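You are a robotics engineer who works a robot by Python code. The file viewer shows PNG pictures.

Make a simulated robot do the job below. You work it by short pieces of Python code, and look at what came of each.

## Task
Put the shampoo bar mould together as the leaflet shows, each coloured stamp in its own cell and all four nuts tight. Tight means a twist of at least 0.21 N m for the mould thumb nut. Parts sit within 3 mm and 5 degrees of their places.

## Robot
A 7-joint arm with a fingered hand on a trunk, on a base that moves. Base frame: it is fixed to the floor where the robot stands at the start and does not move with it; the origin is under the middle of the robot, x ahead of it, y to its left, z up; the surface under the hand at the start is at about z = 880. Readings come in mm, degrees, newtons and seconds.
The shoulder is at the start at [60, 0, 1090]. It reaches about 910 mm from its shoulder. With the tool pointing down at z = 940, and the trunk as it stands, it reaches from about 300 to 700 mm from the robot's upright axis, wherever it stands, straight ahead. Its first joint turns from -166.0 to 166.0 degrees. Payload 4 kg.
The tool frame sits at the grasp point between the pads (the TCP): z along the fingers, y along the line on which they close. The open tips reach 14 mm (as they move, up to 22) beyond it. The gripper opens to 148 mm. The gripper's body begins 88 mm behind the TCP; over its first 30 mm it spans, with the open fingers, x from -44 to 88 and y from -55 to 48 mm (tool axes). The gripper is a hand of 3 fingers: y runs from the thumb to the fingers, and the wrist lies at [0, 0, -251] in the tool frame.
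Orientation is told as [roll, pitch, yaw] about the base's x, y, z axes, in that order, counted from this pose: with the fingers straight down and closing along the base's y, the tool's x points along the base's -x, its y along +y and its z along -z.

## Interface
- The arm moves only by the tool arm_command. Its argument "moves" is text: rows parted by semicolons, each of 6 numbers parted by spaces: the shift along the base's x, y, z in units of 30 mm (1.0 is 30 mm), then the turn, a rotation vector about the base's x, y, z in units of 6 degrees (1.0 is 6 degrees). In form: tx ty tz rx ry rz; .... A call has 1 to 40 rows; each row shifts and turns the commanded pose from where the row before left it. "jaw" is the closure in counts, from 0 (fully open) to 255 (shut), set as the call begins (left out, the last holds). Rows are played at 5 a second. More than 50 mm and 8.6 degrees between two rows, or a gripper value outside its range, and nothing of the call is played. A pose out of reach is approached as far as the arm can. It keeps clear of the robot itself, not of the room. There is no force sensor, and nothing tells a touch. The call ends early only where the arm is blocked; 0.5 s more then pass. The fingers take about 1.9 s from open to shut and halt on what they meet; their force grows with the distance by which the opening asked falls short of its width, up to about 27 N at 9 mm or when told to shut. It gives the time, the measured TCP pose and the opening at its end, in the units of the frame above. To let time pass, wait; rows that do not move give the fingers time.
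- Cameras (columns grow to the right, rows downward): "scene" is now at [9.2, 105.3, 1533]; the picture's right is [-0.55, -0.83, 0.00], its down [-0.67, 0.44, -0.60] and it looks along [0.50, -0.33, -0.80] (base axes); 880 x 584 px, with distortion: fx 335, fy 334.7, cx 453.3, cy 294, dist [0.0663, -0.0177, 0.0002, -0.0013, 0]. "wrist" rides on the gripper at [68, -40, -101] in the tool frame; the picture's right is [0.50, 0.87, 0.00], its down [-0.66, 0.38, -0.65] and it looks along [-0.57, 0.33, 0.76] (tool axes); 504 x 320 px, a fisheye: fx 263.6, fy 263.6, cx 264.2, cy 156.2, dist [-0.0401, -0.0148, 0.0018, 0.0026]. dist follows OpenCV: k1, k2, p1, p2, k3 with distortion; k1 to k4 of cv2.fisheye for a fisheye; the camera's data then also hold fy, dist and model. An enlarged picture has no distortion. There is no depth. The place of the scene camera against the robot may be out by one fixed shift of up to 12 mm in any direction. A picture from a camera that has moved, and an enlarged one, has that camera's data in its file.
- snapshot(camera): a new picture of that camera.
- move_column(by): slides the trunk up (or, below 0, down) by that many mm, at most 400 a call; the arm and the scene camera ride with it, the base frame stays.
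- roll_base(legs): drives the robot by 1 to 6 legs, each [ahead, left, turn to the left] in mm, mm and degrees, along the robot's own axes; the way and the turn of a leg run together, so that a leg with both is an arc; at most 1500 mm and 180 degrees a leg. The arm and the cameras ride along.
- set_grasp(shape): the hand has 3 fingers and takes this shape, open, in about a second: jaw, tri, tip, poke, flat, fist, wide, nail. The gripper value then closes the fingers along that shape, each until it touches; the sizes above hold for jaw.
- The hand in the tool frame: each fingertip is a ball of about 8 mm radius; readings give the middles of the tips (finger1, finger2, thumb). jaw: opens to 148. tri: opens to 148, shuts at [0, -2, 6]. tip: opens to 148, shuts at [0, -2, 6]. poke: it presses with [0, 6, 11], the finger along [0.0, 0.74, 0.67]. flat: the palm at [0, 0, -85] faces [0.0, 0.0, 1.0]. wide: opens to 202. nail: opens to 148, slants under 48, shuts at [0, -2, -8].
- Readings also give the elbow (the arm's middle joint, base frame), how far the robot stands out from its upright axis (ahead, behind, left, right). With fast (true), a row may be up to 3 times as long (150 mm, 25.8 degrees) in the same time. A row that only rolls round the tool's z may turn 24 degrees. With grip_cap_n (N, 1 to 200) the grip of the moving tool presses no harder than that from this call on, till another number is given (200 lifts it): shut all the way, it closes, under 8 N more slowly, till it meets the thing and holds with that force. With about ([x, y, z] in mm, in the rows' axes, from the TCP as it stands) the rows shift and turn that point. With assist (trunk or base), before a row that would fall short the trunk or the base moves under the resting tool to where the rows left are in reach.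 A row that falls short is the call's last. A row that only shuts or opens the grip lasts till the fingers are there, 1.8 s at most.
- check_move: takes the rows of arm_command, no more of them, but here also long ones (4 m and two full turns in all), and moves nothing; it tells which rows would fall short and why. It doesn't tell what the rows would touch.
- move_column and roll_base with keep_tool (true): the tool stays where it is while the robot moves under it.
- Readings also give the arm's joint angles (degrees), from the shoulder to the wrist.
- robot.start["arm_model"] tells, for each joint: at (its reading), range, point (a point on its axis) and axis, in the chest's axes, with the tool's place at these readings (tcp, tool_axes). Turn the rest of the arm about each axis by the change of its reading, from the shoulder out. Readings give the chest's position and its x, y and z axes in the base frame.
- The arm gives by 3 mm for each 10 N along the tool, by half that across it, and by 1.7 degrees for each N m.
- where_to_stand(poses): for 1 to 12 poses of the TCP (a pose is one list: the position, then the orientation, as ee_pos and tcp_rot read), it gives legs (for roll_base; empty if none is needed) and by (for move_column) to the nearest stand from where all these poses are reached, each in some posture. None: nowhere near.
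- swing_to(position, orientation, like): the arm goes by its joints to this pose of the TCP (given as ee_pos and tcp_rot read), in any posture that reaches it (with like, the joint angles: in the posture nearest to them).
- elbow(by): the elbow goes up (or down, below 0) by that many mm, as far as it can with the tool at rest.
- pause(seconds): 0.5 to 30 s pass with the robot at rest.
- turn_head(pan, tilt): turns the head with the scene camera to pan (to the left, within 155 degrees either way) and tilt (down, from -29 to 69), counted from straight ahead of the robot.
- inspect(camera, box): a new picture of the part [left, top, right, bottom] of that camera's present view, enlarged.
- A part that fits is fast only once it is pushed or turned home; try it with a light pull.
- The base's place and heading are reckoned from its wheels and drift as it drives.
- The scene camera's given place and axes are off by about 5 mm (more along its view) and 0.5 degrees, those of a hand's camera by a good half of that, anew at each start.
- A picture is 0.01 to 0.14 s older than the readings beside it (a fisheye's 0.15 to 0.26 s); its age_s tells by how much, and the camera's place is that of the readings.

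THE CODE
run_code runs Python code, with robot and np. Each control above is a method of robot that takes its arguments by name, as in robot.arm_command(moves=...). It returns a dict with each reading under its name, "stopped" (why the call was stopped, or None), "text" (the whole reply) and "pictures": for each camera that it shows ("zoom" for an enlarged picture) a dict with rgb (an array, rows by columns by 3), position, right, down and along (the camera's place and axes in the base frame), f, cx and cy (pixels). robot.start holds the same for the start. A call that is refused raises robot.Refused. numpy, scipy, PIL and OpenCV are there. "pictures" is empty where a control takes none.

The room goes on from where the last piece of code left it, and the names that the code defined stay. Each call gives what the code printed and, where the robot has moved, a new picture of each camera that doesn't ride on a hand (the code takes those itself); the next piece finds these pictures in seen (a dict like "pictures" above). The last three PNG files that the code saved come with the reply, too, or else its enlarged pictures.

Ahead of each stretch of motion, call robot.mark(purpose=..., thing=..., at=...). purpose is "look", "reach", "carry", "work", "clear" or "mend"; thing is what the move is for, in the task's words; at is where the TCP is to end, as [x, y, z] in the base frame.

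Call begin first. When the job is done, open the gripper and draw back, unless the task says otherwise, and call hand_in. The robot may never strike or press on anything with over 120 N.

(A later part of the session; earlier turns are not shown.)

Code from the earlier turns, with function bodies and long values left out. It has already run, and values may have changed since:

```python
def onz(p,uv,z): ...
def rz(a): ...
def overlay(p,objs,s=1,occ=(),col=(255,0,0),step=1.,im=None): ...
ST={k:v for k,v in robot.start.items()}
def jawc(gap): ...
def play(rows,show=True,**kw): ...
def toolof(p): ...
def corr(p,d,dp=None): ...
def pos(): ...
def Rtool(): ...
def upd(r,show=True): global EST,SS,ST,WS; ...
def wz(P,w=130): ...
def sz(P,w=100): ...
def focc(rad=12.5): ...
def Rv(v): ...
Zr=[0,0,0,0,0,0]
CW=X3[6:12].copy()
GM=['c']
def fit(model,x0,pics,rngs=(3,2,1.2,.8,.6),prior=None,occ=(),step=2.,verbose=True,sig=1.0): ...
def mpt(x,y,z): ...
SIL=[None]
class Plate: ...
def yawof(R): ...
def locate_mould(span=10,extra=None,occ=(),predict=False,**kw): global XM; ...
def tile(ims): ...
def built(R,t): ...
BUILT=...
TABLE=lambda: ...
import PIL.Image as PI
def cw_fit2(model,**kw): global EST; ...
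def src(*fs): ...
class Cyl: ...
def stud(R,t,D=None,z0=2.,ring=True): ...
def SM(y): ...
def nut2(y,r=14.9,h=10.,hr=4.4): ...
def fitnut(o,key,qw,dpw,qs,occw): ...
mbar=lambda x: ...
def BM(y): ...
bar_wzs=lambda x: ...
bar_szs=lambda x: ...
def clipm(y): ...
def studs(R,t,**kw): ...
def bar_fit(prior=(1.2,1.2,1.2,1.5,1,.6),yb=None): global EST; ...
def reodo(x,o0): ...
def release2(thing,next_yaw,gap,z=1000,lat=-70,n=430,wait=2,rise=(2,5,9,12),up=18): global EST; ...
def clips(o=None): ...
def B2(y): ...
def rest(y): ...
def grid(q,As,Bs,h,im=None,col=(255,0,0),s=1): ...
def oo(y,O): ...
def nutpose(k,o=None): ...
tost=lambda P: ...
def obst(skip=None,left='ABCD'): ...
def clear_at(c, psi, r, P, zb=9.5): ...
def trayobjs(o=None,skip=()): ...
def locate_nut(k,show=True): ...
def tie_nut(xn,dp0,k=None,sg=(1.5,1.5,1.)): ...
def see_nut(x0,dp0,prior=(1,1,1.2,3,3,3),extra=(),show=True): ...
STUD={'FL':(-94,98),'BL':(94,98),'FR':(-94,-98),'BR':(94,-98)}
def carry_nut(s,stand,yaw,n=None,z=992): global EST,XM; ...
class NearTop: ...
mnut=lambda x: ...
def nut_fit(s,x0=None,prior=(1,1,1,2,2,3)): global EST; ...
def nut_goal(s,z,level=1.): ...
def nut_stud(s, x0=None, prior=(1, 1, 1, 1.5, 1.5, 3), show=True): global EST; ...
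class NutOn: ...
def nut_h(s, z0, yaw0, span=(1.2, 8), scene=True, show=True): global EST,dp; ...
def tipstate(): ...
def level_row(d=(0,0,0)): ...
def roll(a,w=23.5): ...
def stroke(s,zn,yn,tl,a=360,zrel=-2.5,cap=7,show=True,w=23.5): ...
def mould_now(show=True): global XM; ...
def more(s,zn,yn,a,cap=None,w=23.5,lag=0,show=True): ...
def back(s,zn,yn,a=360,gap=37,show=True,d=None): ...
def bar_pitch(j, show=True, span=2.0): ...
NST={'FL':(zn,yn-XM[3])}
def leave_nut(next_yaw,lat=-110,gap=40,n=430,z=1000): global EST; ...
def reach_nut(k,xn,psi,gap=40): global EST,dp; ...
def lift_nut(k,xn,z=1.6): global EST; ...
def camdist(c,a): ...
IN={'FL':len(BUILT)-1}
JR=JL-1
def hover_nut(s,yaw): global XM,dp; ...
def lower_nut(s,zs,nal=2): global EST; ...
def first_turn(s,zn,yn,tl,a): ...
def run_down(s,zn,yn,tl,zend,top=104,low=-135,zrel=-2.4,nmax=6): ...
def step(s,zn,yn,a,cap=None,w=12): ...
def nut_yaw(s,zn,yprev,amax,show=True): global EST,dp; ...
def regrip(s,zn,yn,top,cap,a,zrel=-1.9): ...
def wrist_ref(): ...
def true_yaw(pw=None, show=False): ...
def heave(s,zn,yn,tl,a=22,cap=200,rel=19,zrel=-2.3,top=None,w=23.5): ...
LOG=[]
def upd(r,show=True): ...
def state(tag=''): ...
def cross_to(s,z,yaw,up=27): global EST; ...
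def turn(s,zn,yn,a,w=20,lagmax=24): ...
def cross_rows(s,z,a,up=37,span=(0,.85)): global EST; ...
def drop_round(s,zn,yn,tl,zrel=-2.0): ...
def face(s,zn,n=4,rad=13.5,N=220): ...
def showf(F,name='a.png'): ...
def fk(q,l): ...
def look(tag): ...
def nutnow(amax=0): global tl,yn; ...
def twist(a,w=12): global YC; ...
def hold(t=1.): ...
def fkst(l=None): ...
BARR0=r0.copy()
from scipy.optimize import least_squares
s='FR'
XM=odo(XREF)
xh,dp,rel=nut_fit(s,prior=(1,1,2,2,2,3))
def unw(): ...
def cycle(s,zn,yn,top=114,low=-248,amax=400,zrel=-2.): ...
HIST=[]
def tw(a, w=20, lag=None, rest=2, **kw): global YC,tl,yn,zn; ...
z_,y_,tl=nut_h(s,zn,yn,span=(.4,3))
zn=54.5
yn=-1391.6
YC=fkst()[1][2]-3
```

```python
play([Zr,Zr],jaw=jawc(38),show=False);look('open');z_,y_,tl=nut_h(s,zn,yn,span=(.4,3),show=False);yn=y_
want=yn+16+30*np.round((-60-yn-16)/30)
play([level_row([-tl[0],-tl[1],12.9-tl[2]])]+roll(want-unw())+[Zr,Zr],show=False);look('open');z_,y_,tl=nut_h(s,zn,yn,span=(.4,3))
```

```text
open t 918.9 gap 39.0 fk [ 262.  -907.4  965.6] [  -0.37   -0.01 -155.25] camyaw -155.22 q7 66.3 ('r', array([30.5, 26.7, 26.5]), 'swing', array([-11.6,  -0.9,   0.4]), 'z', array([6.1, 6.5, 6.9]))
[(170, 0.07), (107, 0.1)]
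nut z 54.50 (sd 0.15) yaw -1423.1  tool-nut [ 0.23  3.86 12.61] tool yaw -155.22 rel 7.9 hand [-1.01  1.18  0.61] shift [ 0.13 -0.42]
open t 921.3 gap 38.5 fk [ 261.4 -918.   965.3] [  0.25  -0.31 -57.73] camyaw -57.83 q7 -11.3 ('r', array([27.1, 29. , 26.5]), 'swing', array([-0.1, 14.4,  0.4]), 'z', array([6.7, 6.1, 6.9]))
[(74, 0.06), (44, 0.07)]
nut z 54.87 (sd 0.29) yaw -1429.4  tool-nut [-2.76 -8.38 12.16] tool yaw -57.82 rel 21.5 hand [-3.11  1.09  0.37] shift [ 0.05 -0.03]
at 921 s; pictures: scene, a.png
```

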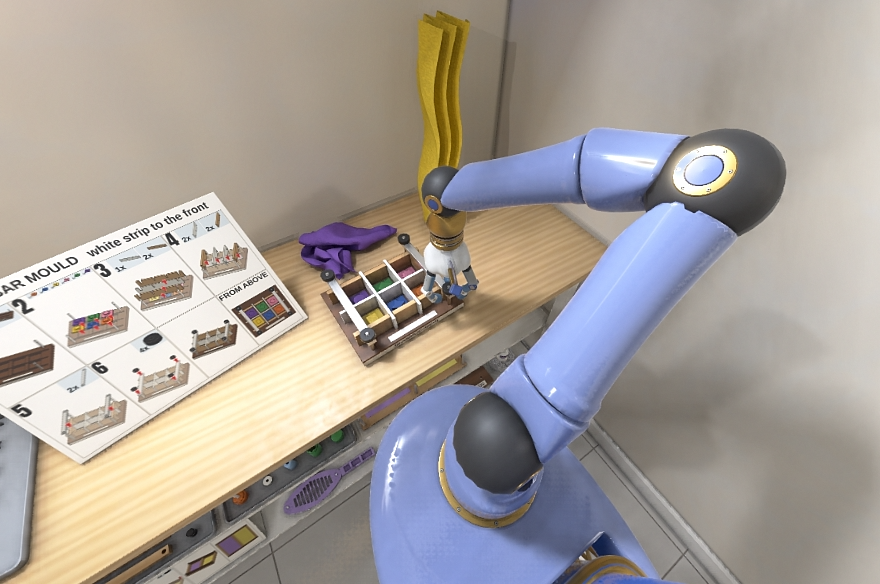

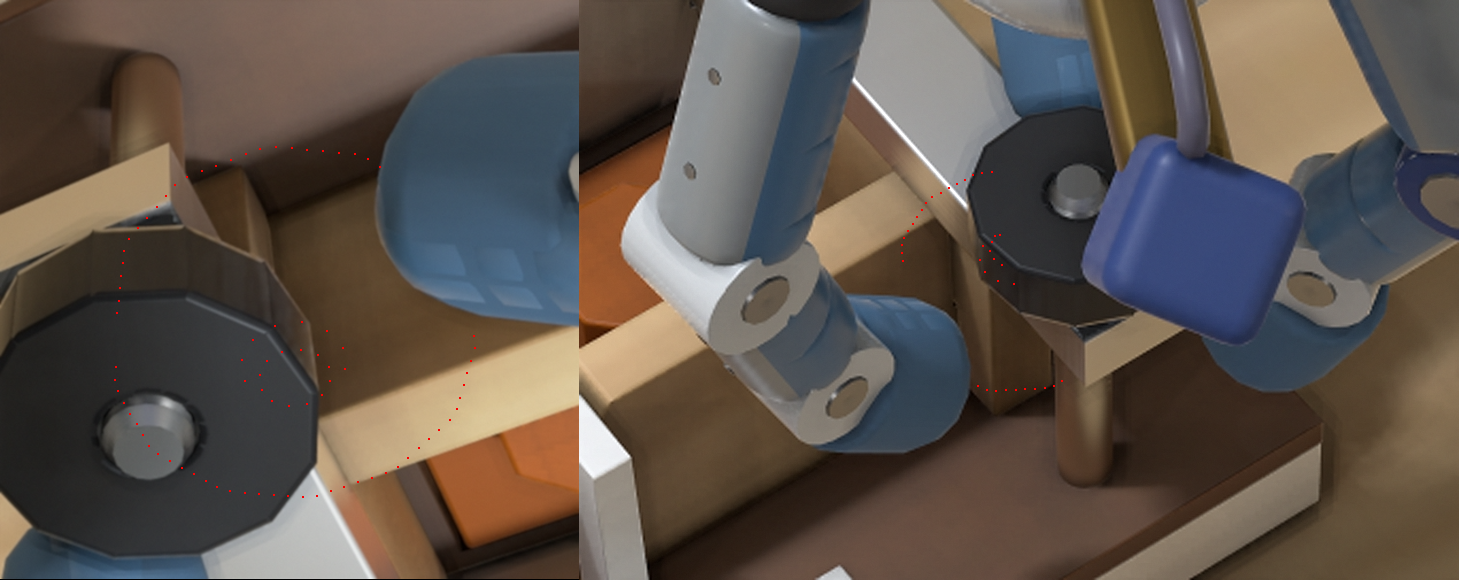

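```python
X_old=XM.copy();print(ST['ee_pos'],ST['fingertips'],ST['stopped'])
for l in LOG[-5:]: print(l['t'],l['ee_pos'],l['tcp_rot'],l.get('stopped'))
tile([PI.fromarray(wz(mpt(*STUD[s],60),240)['rgb']),PI.fromarray(sz(mpt(-60,-90,50),90)['rgb'])]).save('a.png')
PI.fromarray(sz(mpt(0,0,30),170)['rgb']).save('b.png');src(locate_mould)
```

```text
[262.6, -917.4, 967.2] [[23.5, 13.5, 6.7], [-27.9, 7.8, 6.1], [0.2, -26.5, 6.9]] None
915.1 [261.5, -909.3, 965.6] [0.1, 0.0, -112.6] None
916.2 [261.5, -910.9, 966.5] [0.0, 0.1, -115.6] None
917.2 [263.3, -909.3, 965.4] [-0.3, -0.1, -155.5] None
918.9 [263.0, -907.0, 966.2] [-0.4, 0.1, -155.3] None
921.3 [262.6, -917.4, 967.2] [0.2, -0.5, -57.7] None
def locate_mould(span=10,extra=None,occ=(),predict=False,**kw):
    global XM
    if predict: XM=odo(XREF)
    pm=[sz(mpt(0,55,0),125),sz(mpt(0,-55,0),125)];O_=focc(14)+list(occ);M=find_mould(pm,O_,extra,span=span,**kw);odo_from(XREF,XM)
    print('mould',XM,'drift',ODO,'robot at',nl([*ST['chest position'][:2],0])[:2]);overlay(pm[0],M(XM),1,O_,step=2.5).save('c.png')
at 921 s; pictures: a.png, b.png
```

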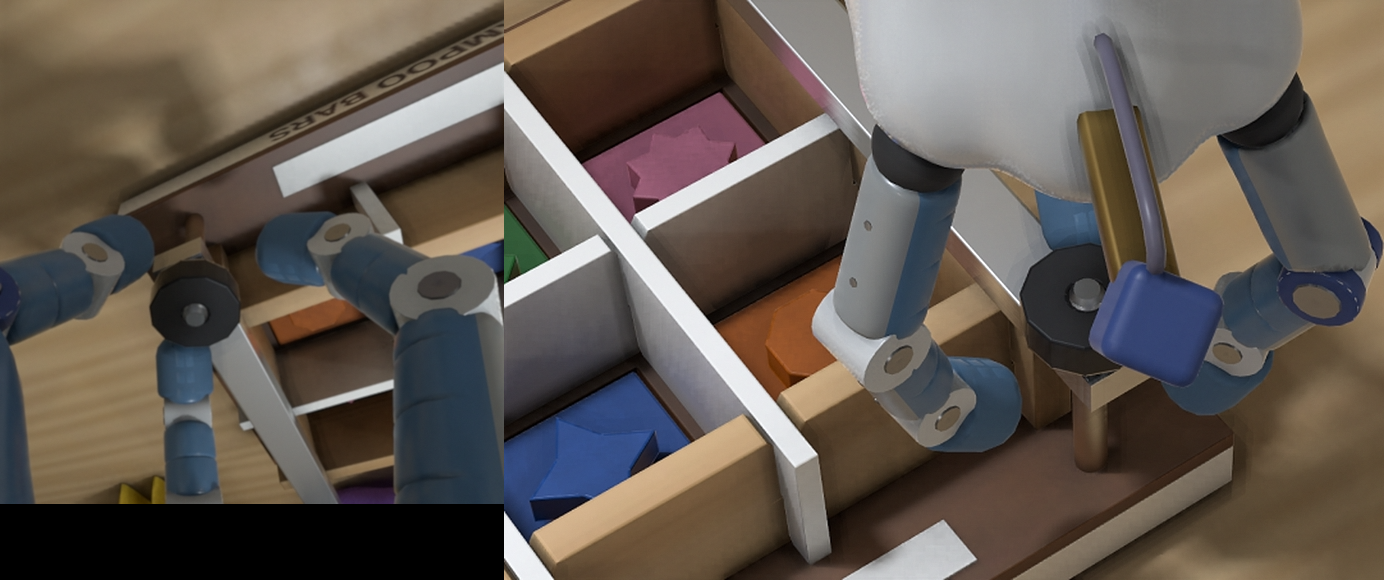

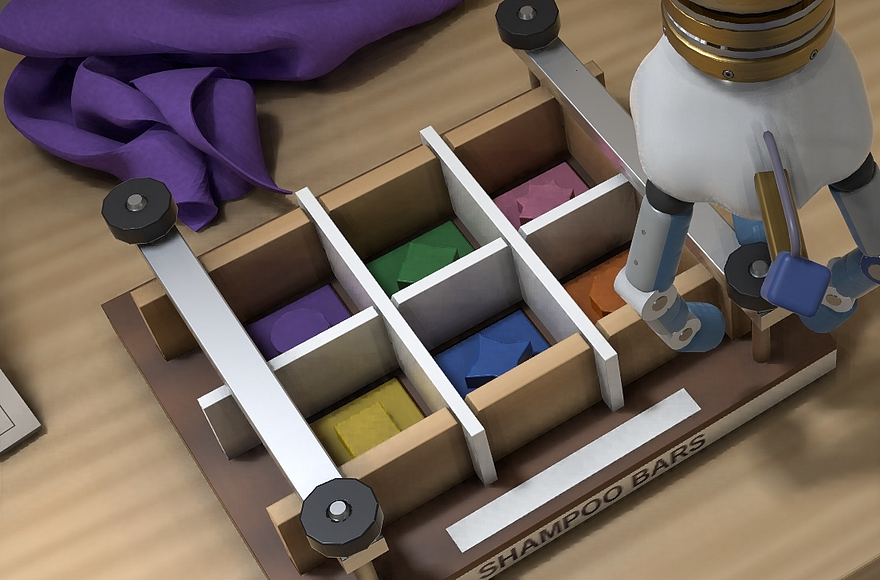

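```python
BUILT[JR]=(BUILT[JR][0],BARR0.copy())
BUILT.append((mnut,np.array([-94,-98,54.4,0,0,(yn-XM[3])%30])));IN['FR']=len(BUILT)-1;NST['FR']=(54.4,yn-XM[3])
pm=[sz(mpt(0,55,0),125),sz(mpt(0,-55,0),125)];O_=focc(14)+[Plate()];GM[0]='h';SIL[0]=None
q=sz(mpt(0,0,30),170);Pn=onz(q,np.array([[136,202],[525,14],[337,508],[760,268.]]),XM[2]+66.5)[:,:2];Sx=np.array([STUD[k] for k in('BL','BR','FL','FR')],float)
r=least_squares(lambda m:((rz(m[2])[:2,:2]@Sx.T).T+m[:2]-Pn).ravel(),XM[[0,1,3]]);print(r.x,r.fun.round(1))
X=np.array([r.x[0],r.x[1],XM[2],r.x[2]]);M=lambda m:built(rz(m[3]),m[:3])
XM=fit(M,X,pm,(3,2,1.2,.7),[3,3,.01,2],O_,3,False);print(XM,XM-X_old);overlay(q,M(XM),1,O_,step=2.5).save('b.png')
```

```text
[ 361.69 -827.79   -2.5 ] [ 0.6  0.5  0.9 -1.4 -1.4  0.6 -0.1  0.3]
[ 363.1  -827.78  899.69   -2.59] [-0.94 -7.89  0.    2.8 ]
at 921 s; pictures: b.png
```

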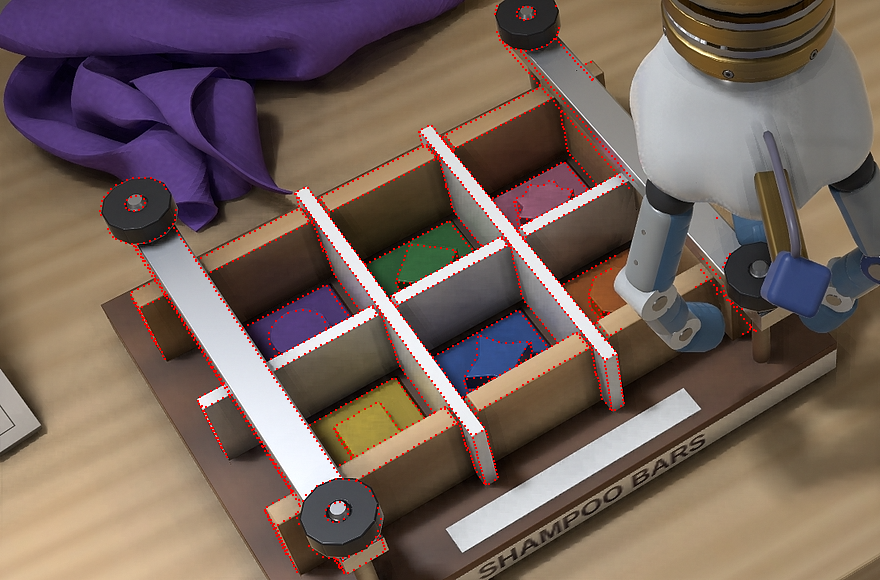

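```python
M6=lambda m:built(Rv([m[4],m[5],0])@rz(m[3]),m[:3]);pw=corr(wz(mpt(-70,-70,40),250),CW,dp)
m6=fit(M6,np.r_[XM,0,0],pm,(4,3,2,1.2,.7),[4,4,3,2,2,2],O_,3,False);print(m6);R6m=Rv([m6[4],m6[5],0])@rz(m6[3])
print('base corner heights',[round((m6[:3]+R6m@[a,b,0])[2]-899.6,1) for a,b in[(-115,120),(115,120),(115,-120),(-115,-120)]])
overlay(q,M6(m6),1,O_,step=2.5).save('b.png');PI.fromarray(sz(mpt(-100,-105,10),50)['rgb']).save('c.png');PI.fromarray(wz(mpt(-75,-105,55),110)['rgb']).resize((800,800),PI.BICUBIC).save('a.png')
```

```text
[ 362.94 -827.75  900.06   -2.63   -0.1    -0.11]
base corner heights [np.float64(0.0), np.float64(0.5), np.float64(0.9), np.float64(0.4)]
at 921 s; pictures: b.png, c.png, a.png
```

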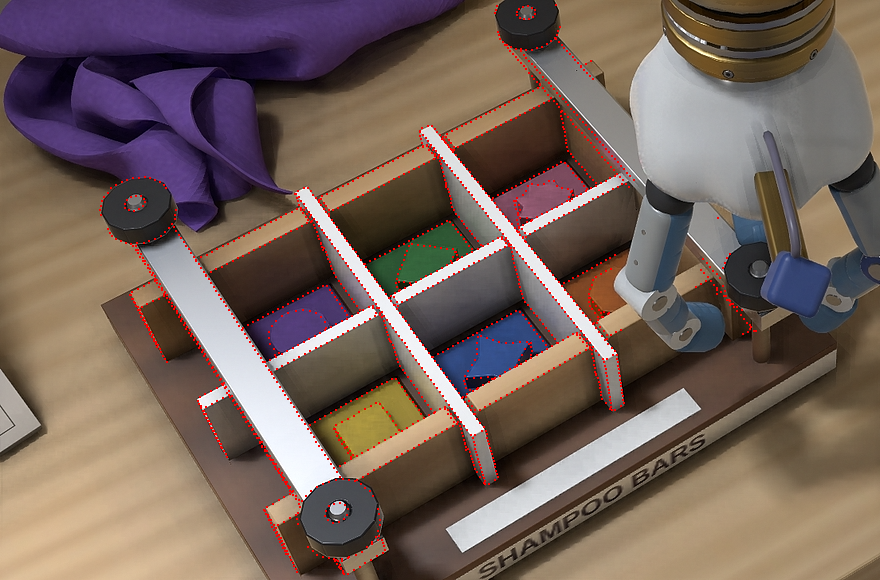

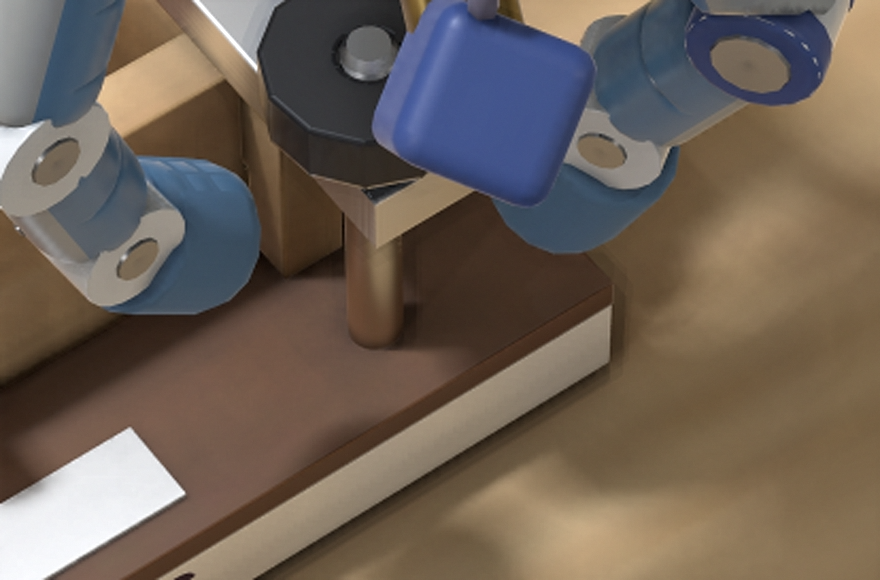

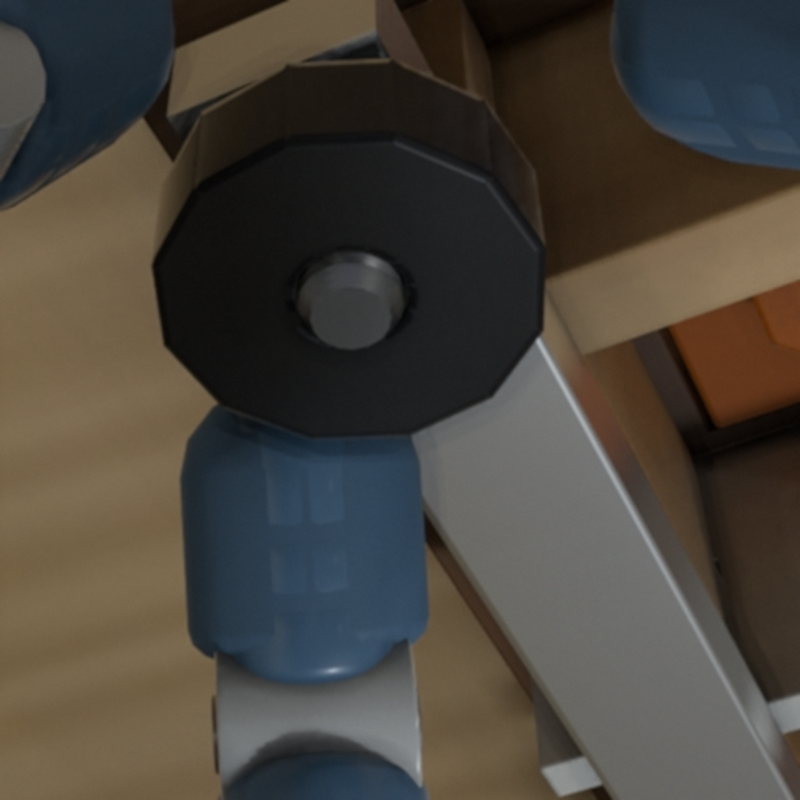

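```python
robot.mark(purpose='mend',thing='mould thumb nut',at=list(map(float,mpt(*STUD[s],84))))
play([Zr,[2,-3,0,0,0,0],[2.5,-3,1,0,0,0],[1.5,-1.5,5,0,0,0],[0,0,8,0,0,0],[0,0,4,0,0,0],Zr,Zr],jaw=jawc(50),show=False);look('free')
XM=fit(M,XM,[sz(mpt(0,55,0),125),sz(mpt(0,-55,0),125)],(3,2,1.2,.7),[3,3,.01,2],focc(14)+[Plate()],3,False);print(XM-X_old)
yn=NST['FR'][1]+XM[3];dp=np.r_[-1.2,.4,0,dp[3:]];z_,y_,tl=nut_h(s,54.4,yn,span=(.4,8))
```

```text
free t 923.3 gap 49.9 fk [ 269.5 -920.6  984.6] [  0.5   -0.16 -57.71] camyaw -57.72 q7 -13.5 ('r', array([31.5, 33. , 33.4]), 'swing', array([ 0.3, -0.8, -1.2]), 'z', array([6.1, 5.7, 6. ]))
[-0.47 -5.29  0.    2.25]
[(173, 0.05), (124, 0.05)]
nut z 54.59 (sd 0.14) yaw -1420.7  tool-nut [ 3.67 -1.33 30.56] tool yaw -57.71 rel 13.0 hand [-1.28  2.39  0.06] shift [-0.15 -0.66]
at 923 s; pictures: scene, a.png
```

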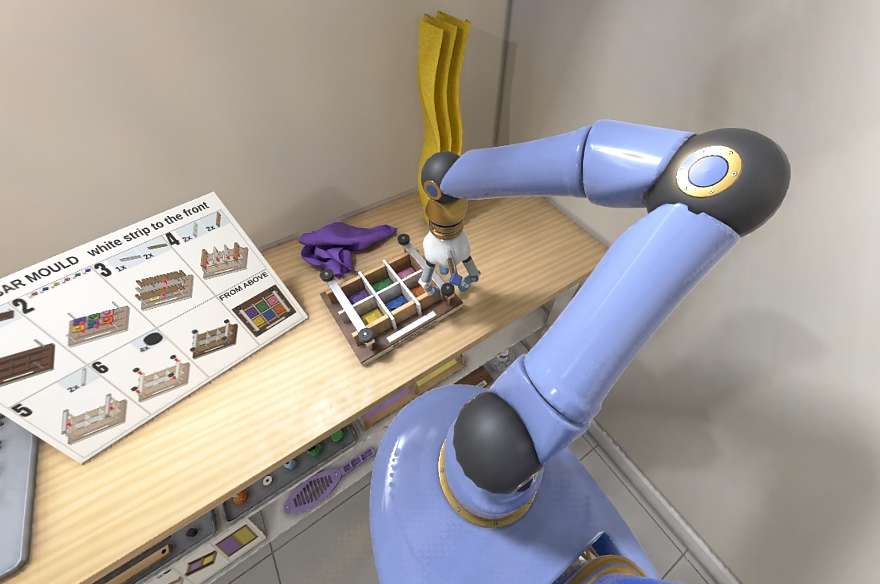

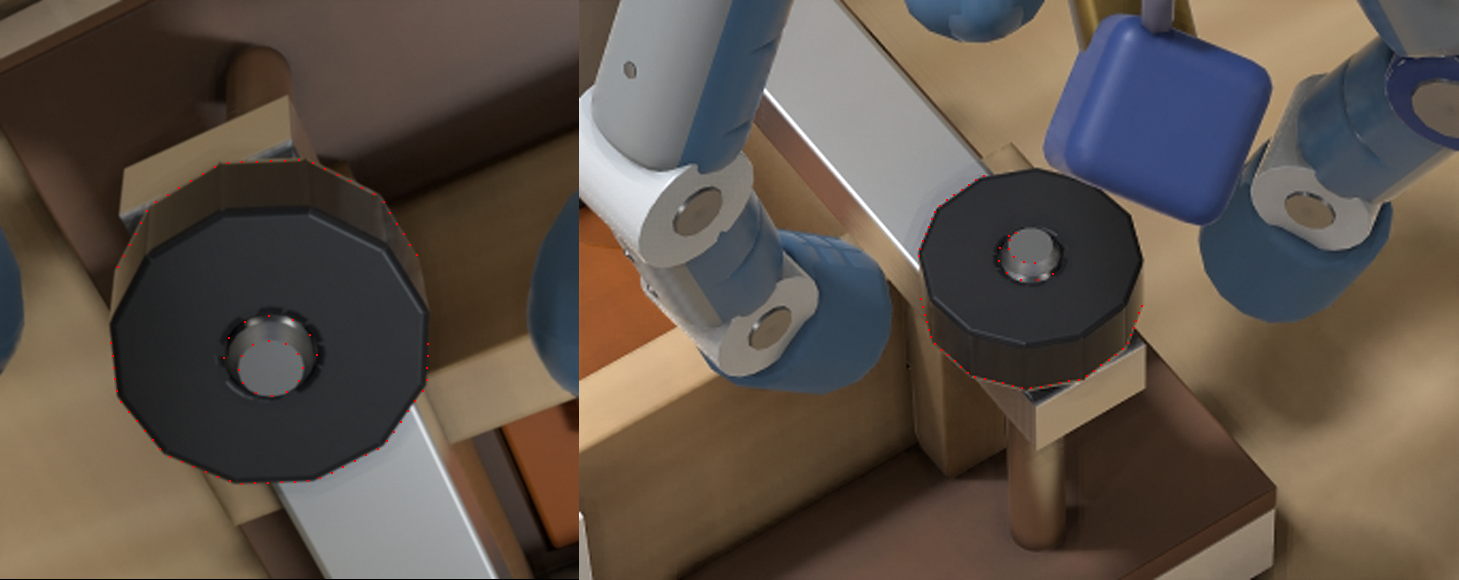

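```python
yn=y_;zn=54.39;want=yn+16+30*np.round((-74-yn-16)/30);print(want)
robot.mark(purpose='reach',thing='mould thumb nut',at=list(map(float,mpt(*STUD[s],zn+12))))
lv=level_row();a=want-yawof(Rtool());h=12.2-tl[2]
play([np.r_[-tl[:2]*.5,h*.1,lv[3:5],a*.35],np.r_[-tl[:2]*.5,h*.2,0,0,a*.4],[0,0,h*.3,0,0,a*.25],[0,0,h*.28,0,0,0],[0,0,h*.12,0,0,0],Zr,Zr],jaw=jawc(42),show=False);look('open')
z_,y_,tl=nut_h(s,zn,yn,span=(.4,3))
```

```text
-84.68432951480804
Traceback (most recent call last):
  File "code349", line 4, in <module>
    play([np.r_[-tl[:2]*.5,h*.1,lv[3:5],a*.35],np.r_[-tl[:2]*.5,h*.2,0,0,a*.4],[0,0,h*.3,0,0,a*.25],[0,0,h*.28,0,0,0],[0,0,h*.12,0,0,0],Zr,Zr],jaw=jawc(42),show=False);look('open')
    ~~~~^^^^^^^^^^^^^^^^^^^^^^^^^^^^^^^^^^^^^^^^^^^^^^^^^^^^^^^^^^^^^^^^^^^^^^^^^^^^^^^^^^^^^^^^^^^^^^^^^^^^^^^^^^^^^^^^^^^^^^^^^^^^^^^^^^^^^^^^^^^^^^^^^^^^^^^^^^^^^^^
  File "code12", line 30, in play
    r=robot.arm_command(moves=fmt(np.atleast_2d(np.array(rows,float))),**kw);upd(r,show);return r
Refused: row 1 steps farther than a row can; nothing moved
at 923 s; pictures: scene
```

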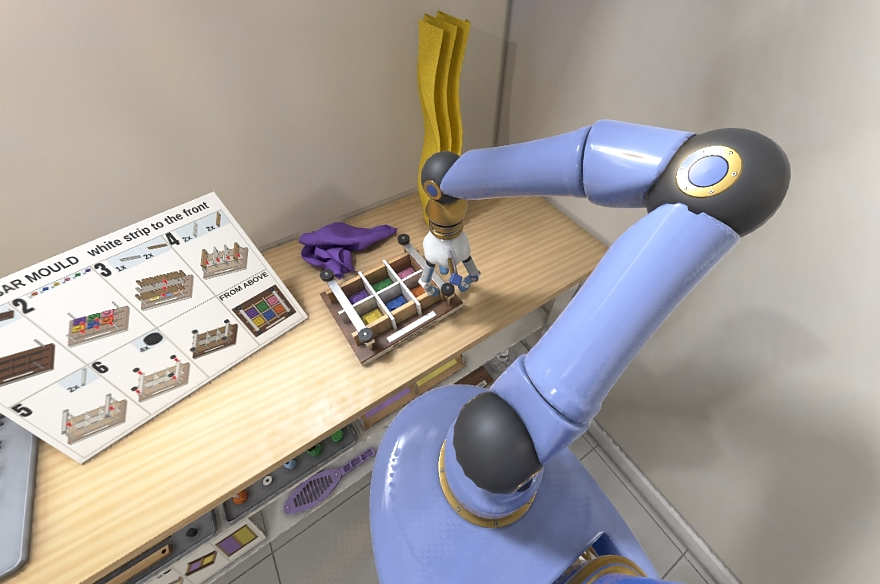

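```python
a=-78-yawof(Rtool())
play([np.r_[-tl[:2]*.5,h*.1,lv[3:5],a*.3],np.r_[-tl[:2]*.5,h*.2,0,0,a*.38],[0,0,h*.3,0,0,a*.32],[0,0,h*.28,0,0,0],[0,0,h*.12,0,0,0],Zr,Zr],jaw=jawc(42),show=False);look('open')
z_,y_,tl=nut_h(s,zn,yn,span=(.4,3))
```

```text
open t 924.8 gap 42.1 fk [ 264.7 -919.5  965.5] [ -0.25   0.1  -77.96] camyaw -77.92 q7 4.5 ('r', array([29.3, 27.8, 28.7]), 'swing', array([-1.4,  0.7,  0.6]), 'z', array([6.5, 6.4, 5.6]))
[(174, 0.03), (107, 0.07)]
nut z 54.64 (sd 0.13) yaw -1420.9  tool-nut [-0.78 -0.05 11.71] tool yaw -77.91 rel 23.0 hand [-2.19  0.42  0.6 ] shift [-0.1  -0.56]
at 925 s; pictures: scene, a.png
```

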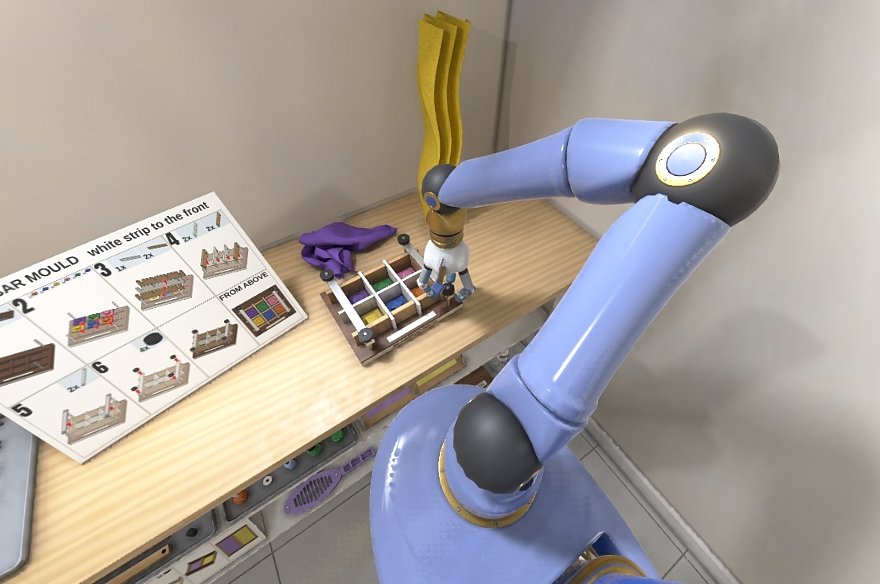

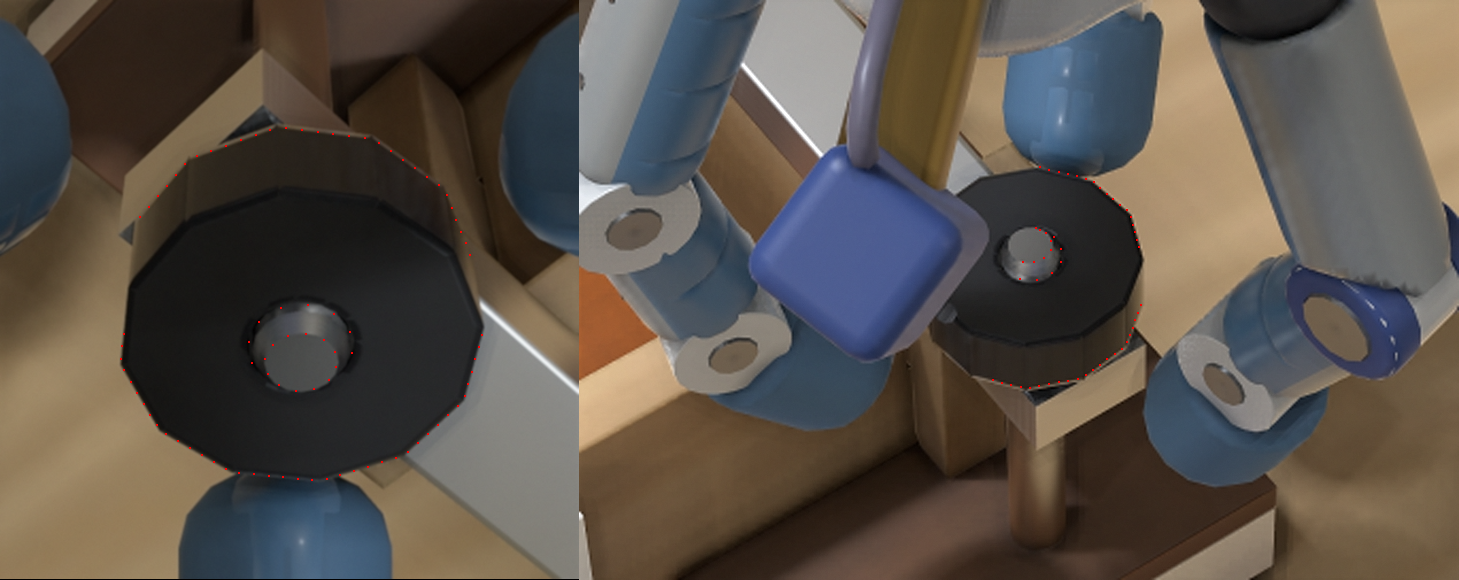

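```python
robot.mark(purpose='work',thing='mould thumb nut',at=list(map(float,pos())))
yn=y_;YC=fkst()[1][2]
play([[-tl[0],0,0,0,0,0],Zr,Zr],jaw=255,grip_cap_n=7,show=False);look('gripped')
tw(18,12,lag=7)
```

```text
gripped t 926.4 gap 25.5 fk [ 265.8 -919.7  965.9] [ -0.27   0.04 -77.86] camyaw -77.89 q7 4.4 ('r', array([21.4, 19.8, 20.7]), 'swing', array([ 2.4,  2.3, -1.4]), 'z', array([5.7, 6.1, 5.9]))
turned t 927.4 gap 25.6 fk [ 265.2 -919.6  965.3] [ -0.4    0.06 -95.76] camyaw -95.69 q7 18.5 ('r', array([20.8, 20.2, 19.9]), 'swing', array([-5. , -6.8,  0.6]), 'z', array([6.8, 4.8, 5.5]))
nut z 54.50 yaw -1422.1 rel 6.4 tool-nut [-0.26 -0.57 11.3 ] [(64, np.float64(27.0)), (115, np.float64(17.9)), (115, np.float64(17.9)), (115, np.float64(17.9)), (115, np.float64(17.9))]
   >> nut 1.2 of 18 to -1422.1; z by pitch 54.39; wrist lag 0.21 None
at 927 s; pictures: scene, a.png
```

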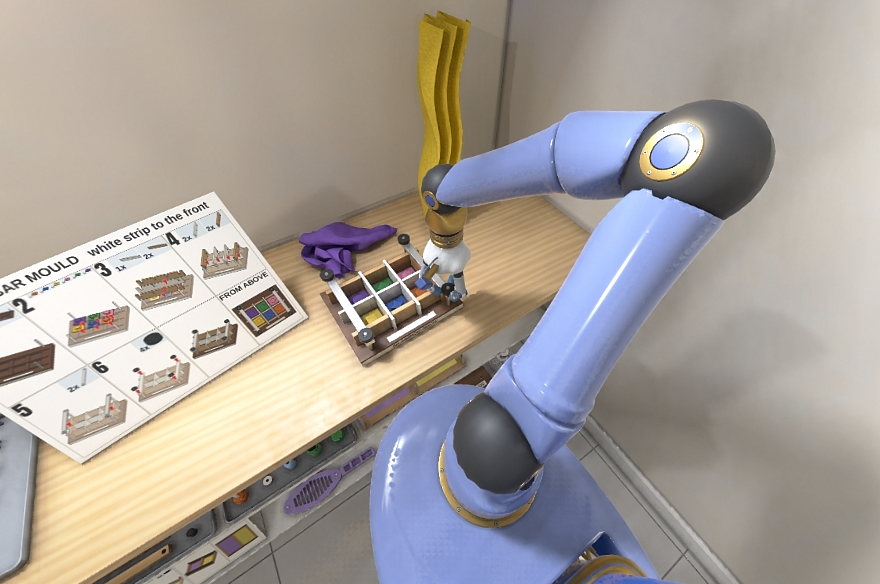

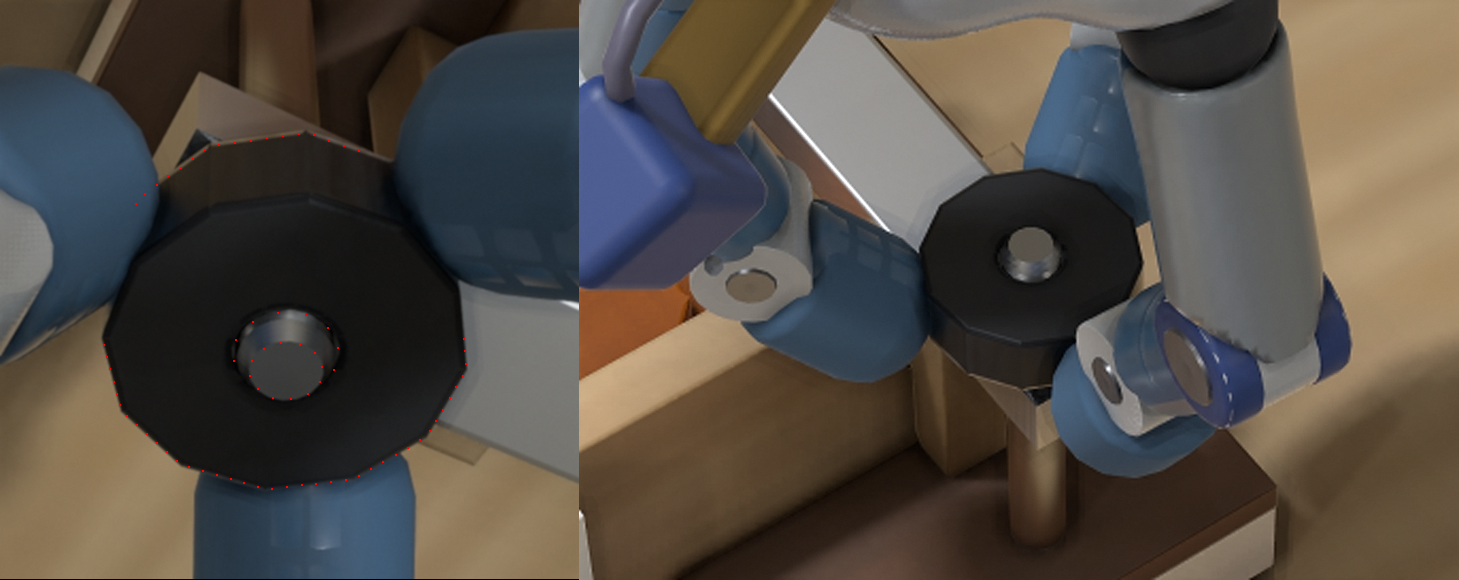

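```python
play([Zr,Zr],jaw=255,grip_cap_n=14,show=False);look('14 N');tw(10,6,lag=5)
```

```text
14 N t 928.1 gap 24.8 fk [ 265.7 -919.1  965.3] [ -0.42   0.11 -95.61] camyaw -95.57 q7 18.4 ('r', array([19.5, 18.8, 20.6]), 'swing', array([-7.1, -5. ,  1.1]), 'z', array([6.1, 4.6, 6.6]))
turned t 928.9 gap 24.8 fk [ 265.9 -918.5  965.2] [  -0.2     0.01 -105.62] camyaw -105.56 q7 26.4 ('r', array([19.5, 18.9, 20. ]), 'swing', array([-7.1, -2. ,  0.6]), 'z', array([6.1, 5. , 6.9]))
nut z 54.43 yaw -1435.3 rel 9.7 tool-nut [-0.06  0.12 10.94] [(110, np.float64(4.7)), (110, np.float64(4.8)), (110, np.float64(4.8)), (110, np.float64(4.8)), (89, np.float64(7.5))]
   >> nut 13.2 of 10 to -1435.3; z by pitch 54.34; wrist lag 0.34 None
at 929 s; pictures: scene, a.png
```

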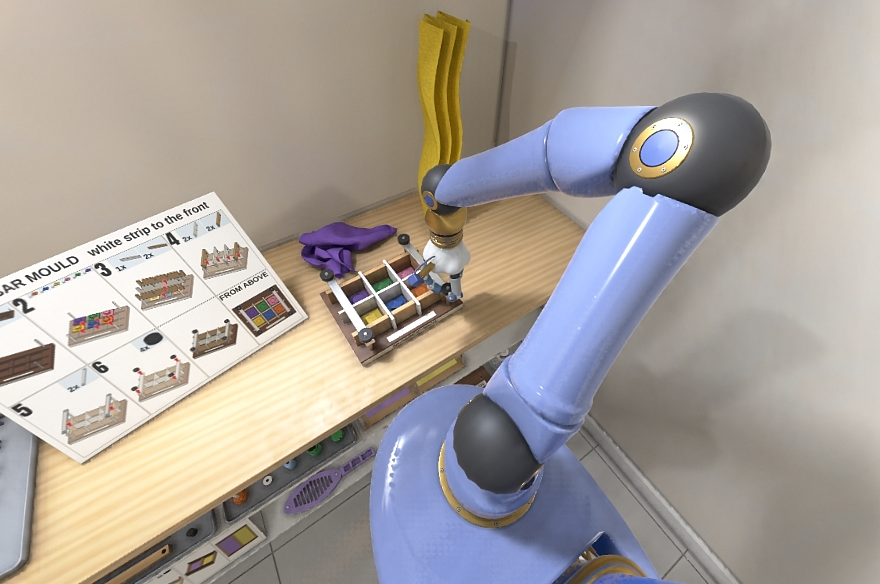

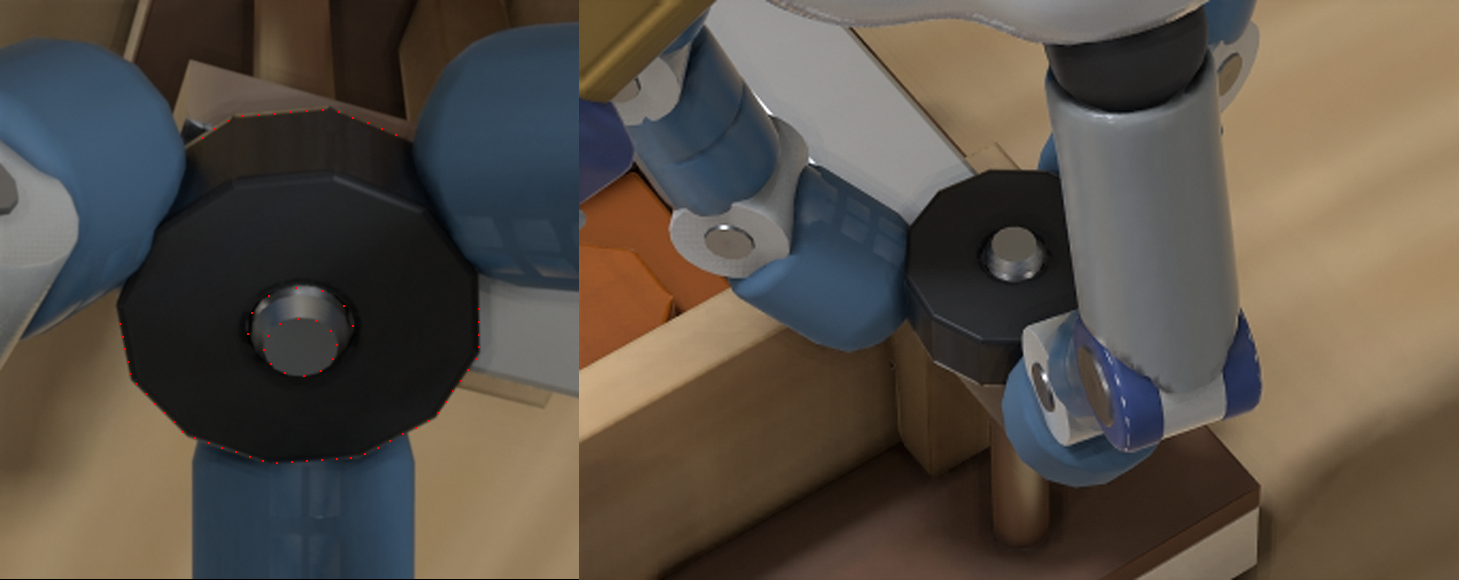

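```python
tw(10,6,lag=4)
```

```text
turned t 930.0 gap 24.9 fk [ 265.8 -918.9  965.1] [  -0.43    0.05 -115.36] camyaw -115.42 q7 33.8 ('r', array([19.5, 19.5, 20. ]), 'swing', array([-7.1, -2.6,  0.6]), 'z', array([6.1, 5.1, 6.9]))
nut z 54.46 yaw -1443.1 rel 7.7 tool-nut [ 0.02  0.27 11.18] [(106, np.float64(27.0)), (106, np.float64(26.9)), (106, np.float64(26.9)), (106, np.float64(26.9)), (60, np.float64(7.8))]
   >> nut 7.8 of 10 to -1443.1; z by pitch 54.31; wrist lag 0.60 None
at 930 s; pictures: scene, a.png
```

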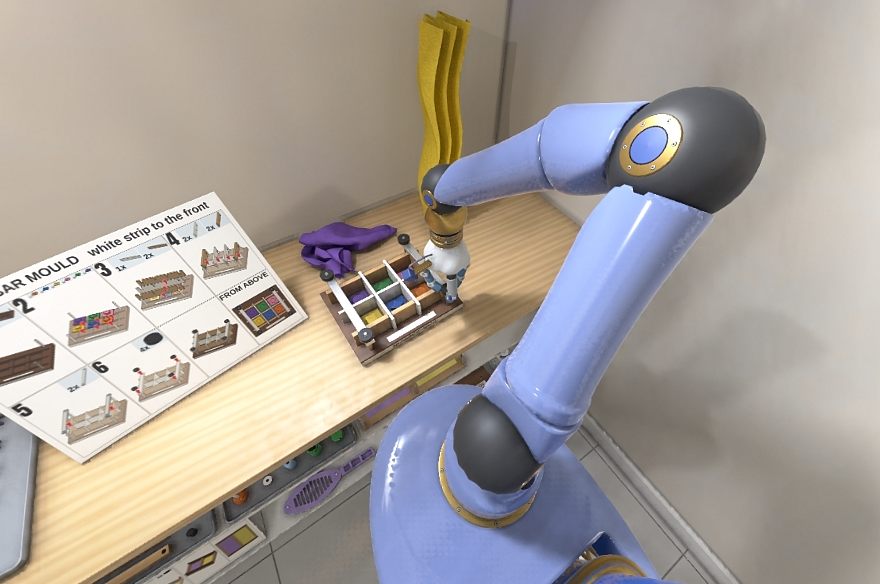

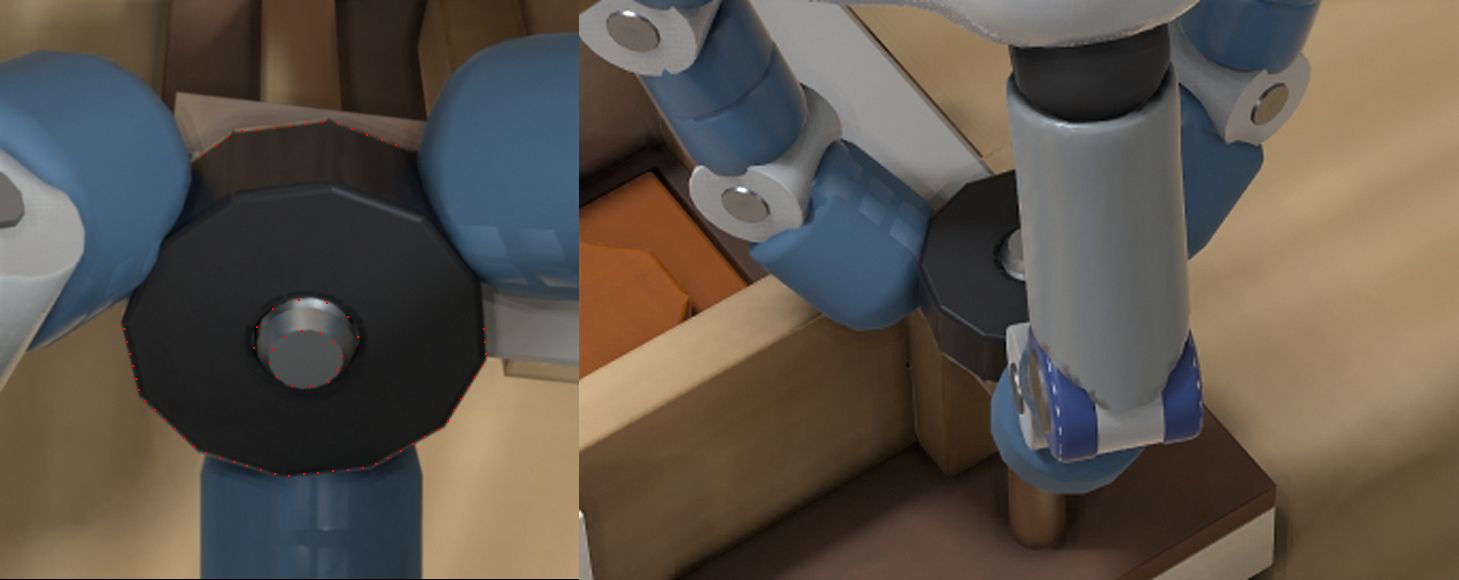

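```python
def letgo(gap=40):
    global yn,tl
    a=fkst()[1][2];b=yawof(toolof(WS)[0]);play([Zr,Zr],jaw=jawc(gap),show=False);look('open');da=(a-fkst()[1][2]+180)%360-180;db=(b-yawof(toolof(WS)[0])+180)%360-180
    z_,y_,tl=nut_h(s,zn,yn,span=(.4,3));print('   >> wrist sprang %.2f / %.2f = %.2f N m; nut back %.1f'%(da,db,(da+db)/2/1.7,y_-yn));yn=y_
letgo()
```

```text
open t 931.4 gap 41.3 fk [ 266.6 -920.   965.1] [  -0.33   -0.01 -115.88] camyaw -115.84 q7 34.2 ('r', array([26.9, 27.8, 28.2]), 'swing', array([-1.6,  0.7, -0.6]), 'z', array([5.7, 6.3, 5.9]))
[(175, 0.05), (58, 0.06)]
nut z 54.60 (sd 0.16) yaw -1443.1  tool-nut [ 0.99 -0.44 10.95] tool yaw -115.84 rel 7.3 hand [-0.89  0.7   0.47] shift [-0.33 -0.31]
   >> wrist sprang 0.52 / 0.42 = 0.28 N m; nut back -0.0
at 931 s; pictures: scene, a.png
```

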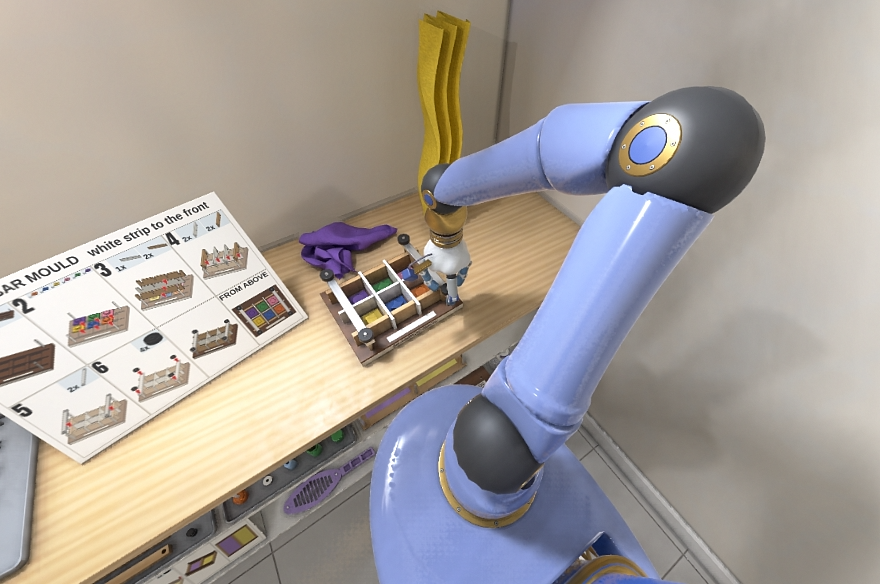

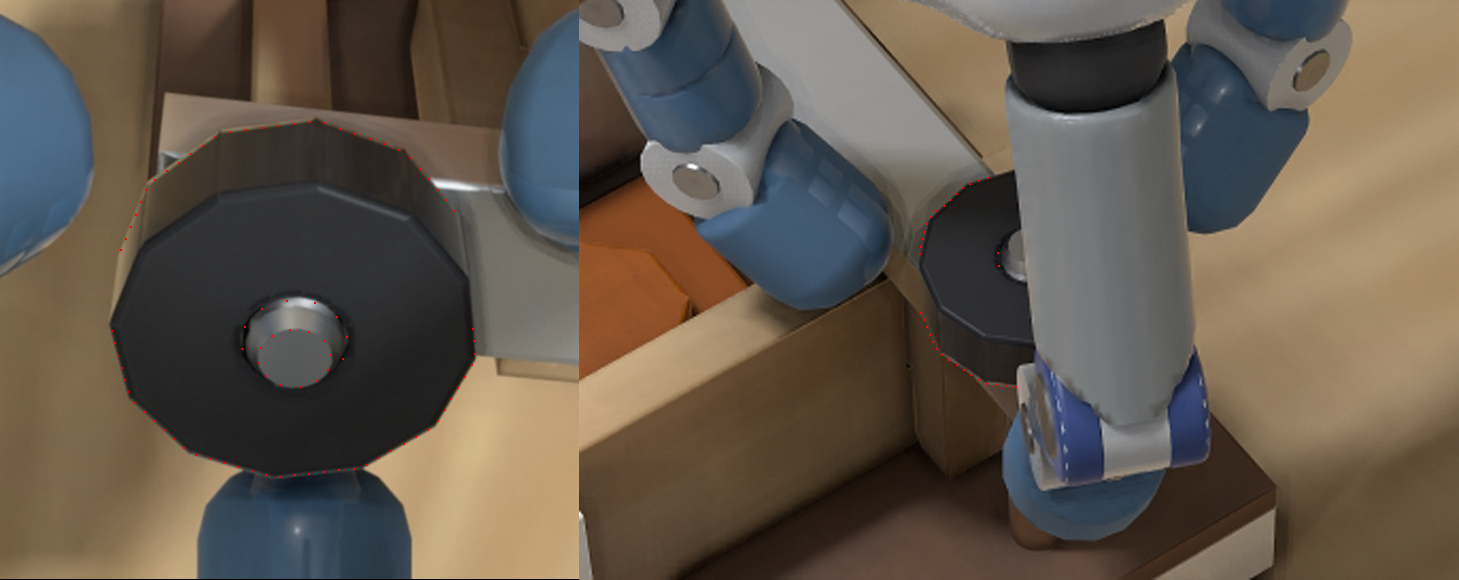

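```python
def firm(zrel=11.5):
    global YC
    play([Zr,Zr,Zr],jaw=255,grip_cap_n=7,show=False);play([Zr,Zr],jaw=255,grip_cap_n=14,show=False);look('gripped')
a=yn+15+30*np.round((-78-yn-15)/30)-yawof(Rtool())
play([np.r_[-tl[0]*.7,-tl[1]*.7,.5,0,0,0]]+roll(a)+[Zr,Zr],show=False);look('open');YC=fkst()[1][2];z_,y_,tl=nut_yaw(s,zn,yn,0,False)
if np.linalg.norm(tl[:2])<2.5: firm();tw(12,6,lag=8)
```

```text
open t 932.5 gap 41.3 fk [ 267.2 -919.4  965.9] [ -0.11  -0.03 -78.03] camyaw -78.03 q7 4.9 ('r', array([28.2, 27.8, 28.2]), 'swing', array([-0.4,  0.7, -0.6]), 'z', array([6. , 6.3, 5.9]))
nut z 54.55 yaw -1441.8 rel 13.8 tool-nut [-0.11  0.01 12.04] [(114, np.float64(26.2)), (135, np.float64(28.2)), (135, np.float64(28.2)), (135, np.float64(28.2)), (124, np.float64(29.7))]
gripped t 934.7 gap 26.3 fk [ 267.1 -919.5  965.7] [ -0.21  -0.1  -78.21] camyaw -78.26 q7 5.1 ('r', array([19.6, 19.6, 20. ]), 'swing', array([ 0.6, -0.8,  1.1]), 'z', array([5.8, 5.1, 5.4]))
turned t 936.3 gap 26.3 fk [ 267.5 -920.3  966. ] [ -0.07  -0.16 -89.8 ] camyaw -89.75 q7 14.2 ('r', array([19.5, 19.5, 20. ]), 'swing', array([-6.1, -8.8,  1.1]), 'z', array([6. , 4.5, 5.4]))
nut z 54.49 yaw -1443.2 rel 3.4 tool-nut [-0.02 -0.24 12.29] [(63, np.float64(16.2)), (111, np.float64(26.8)), (111, np.float64(26.8)), (111, np.float64(26.8)), (111, np.float64(26.8))]
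   >> nut 0.1 of 12 to -1443.2; z by pitch 54.31; wrist lag 0.23 None
at 936 s; pictures: scene, a.png
```

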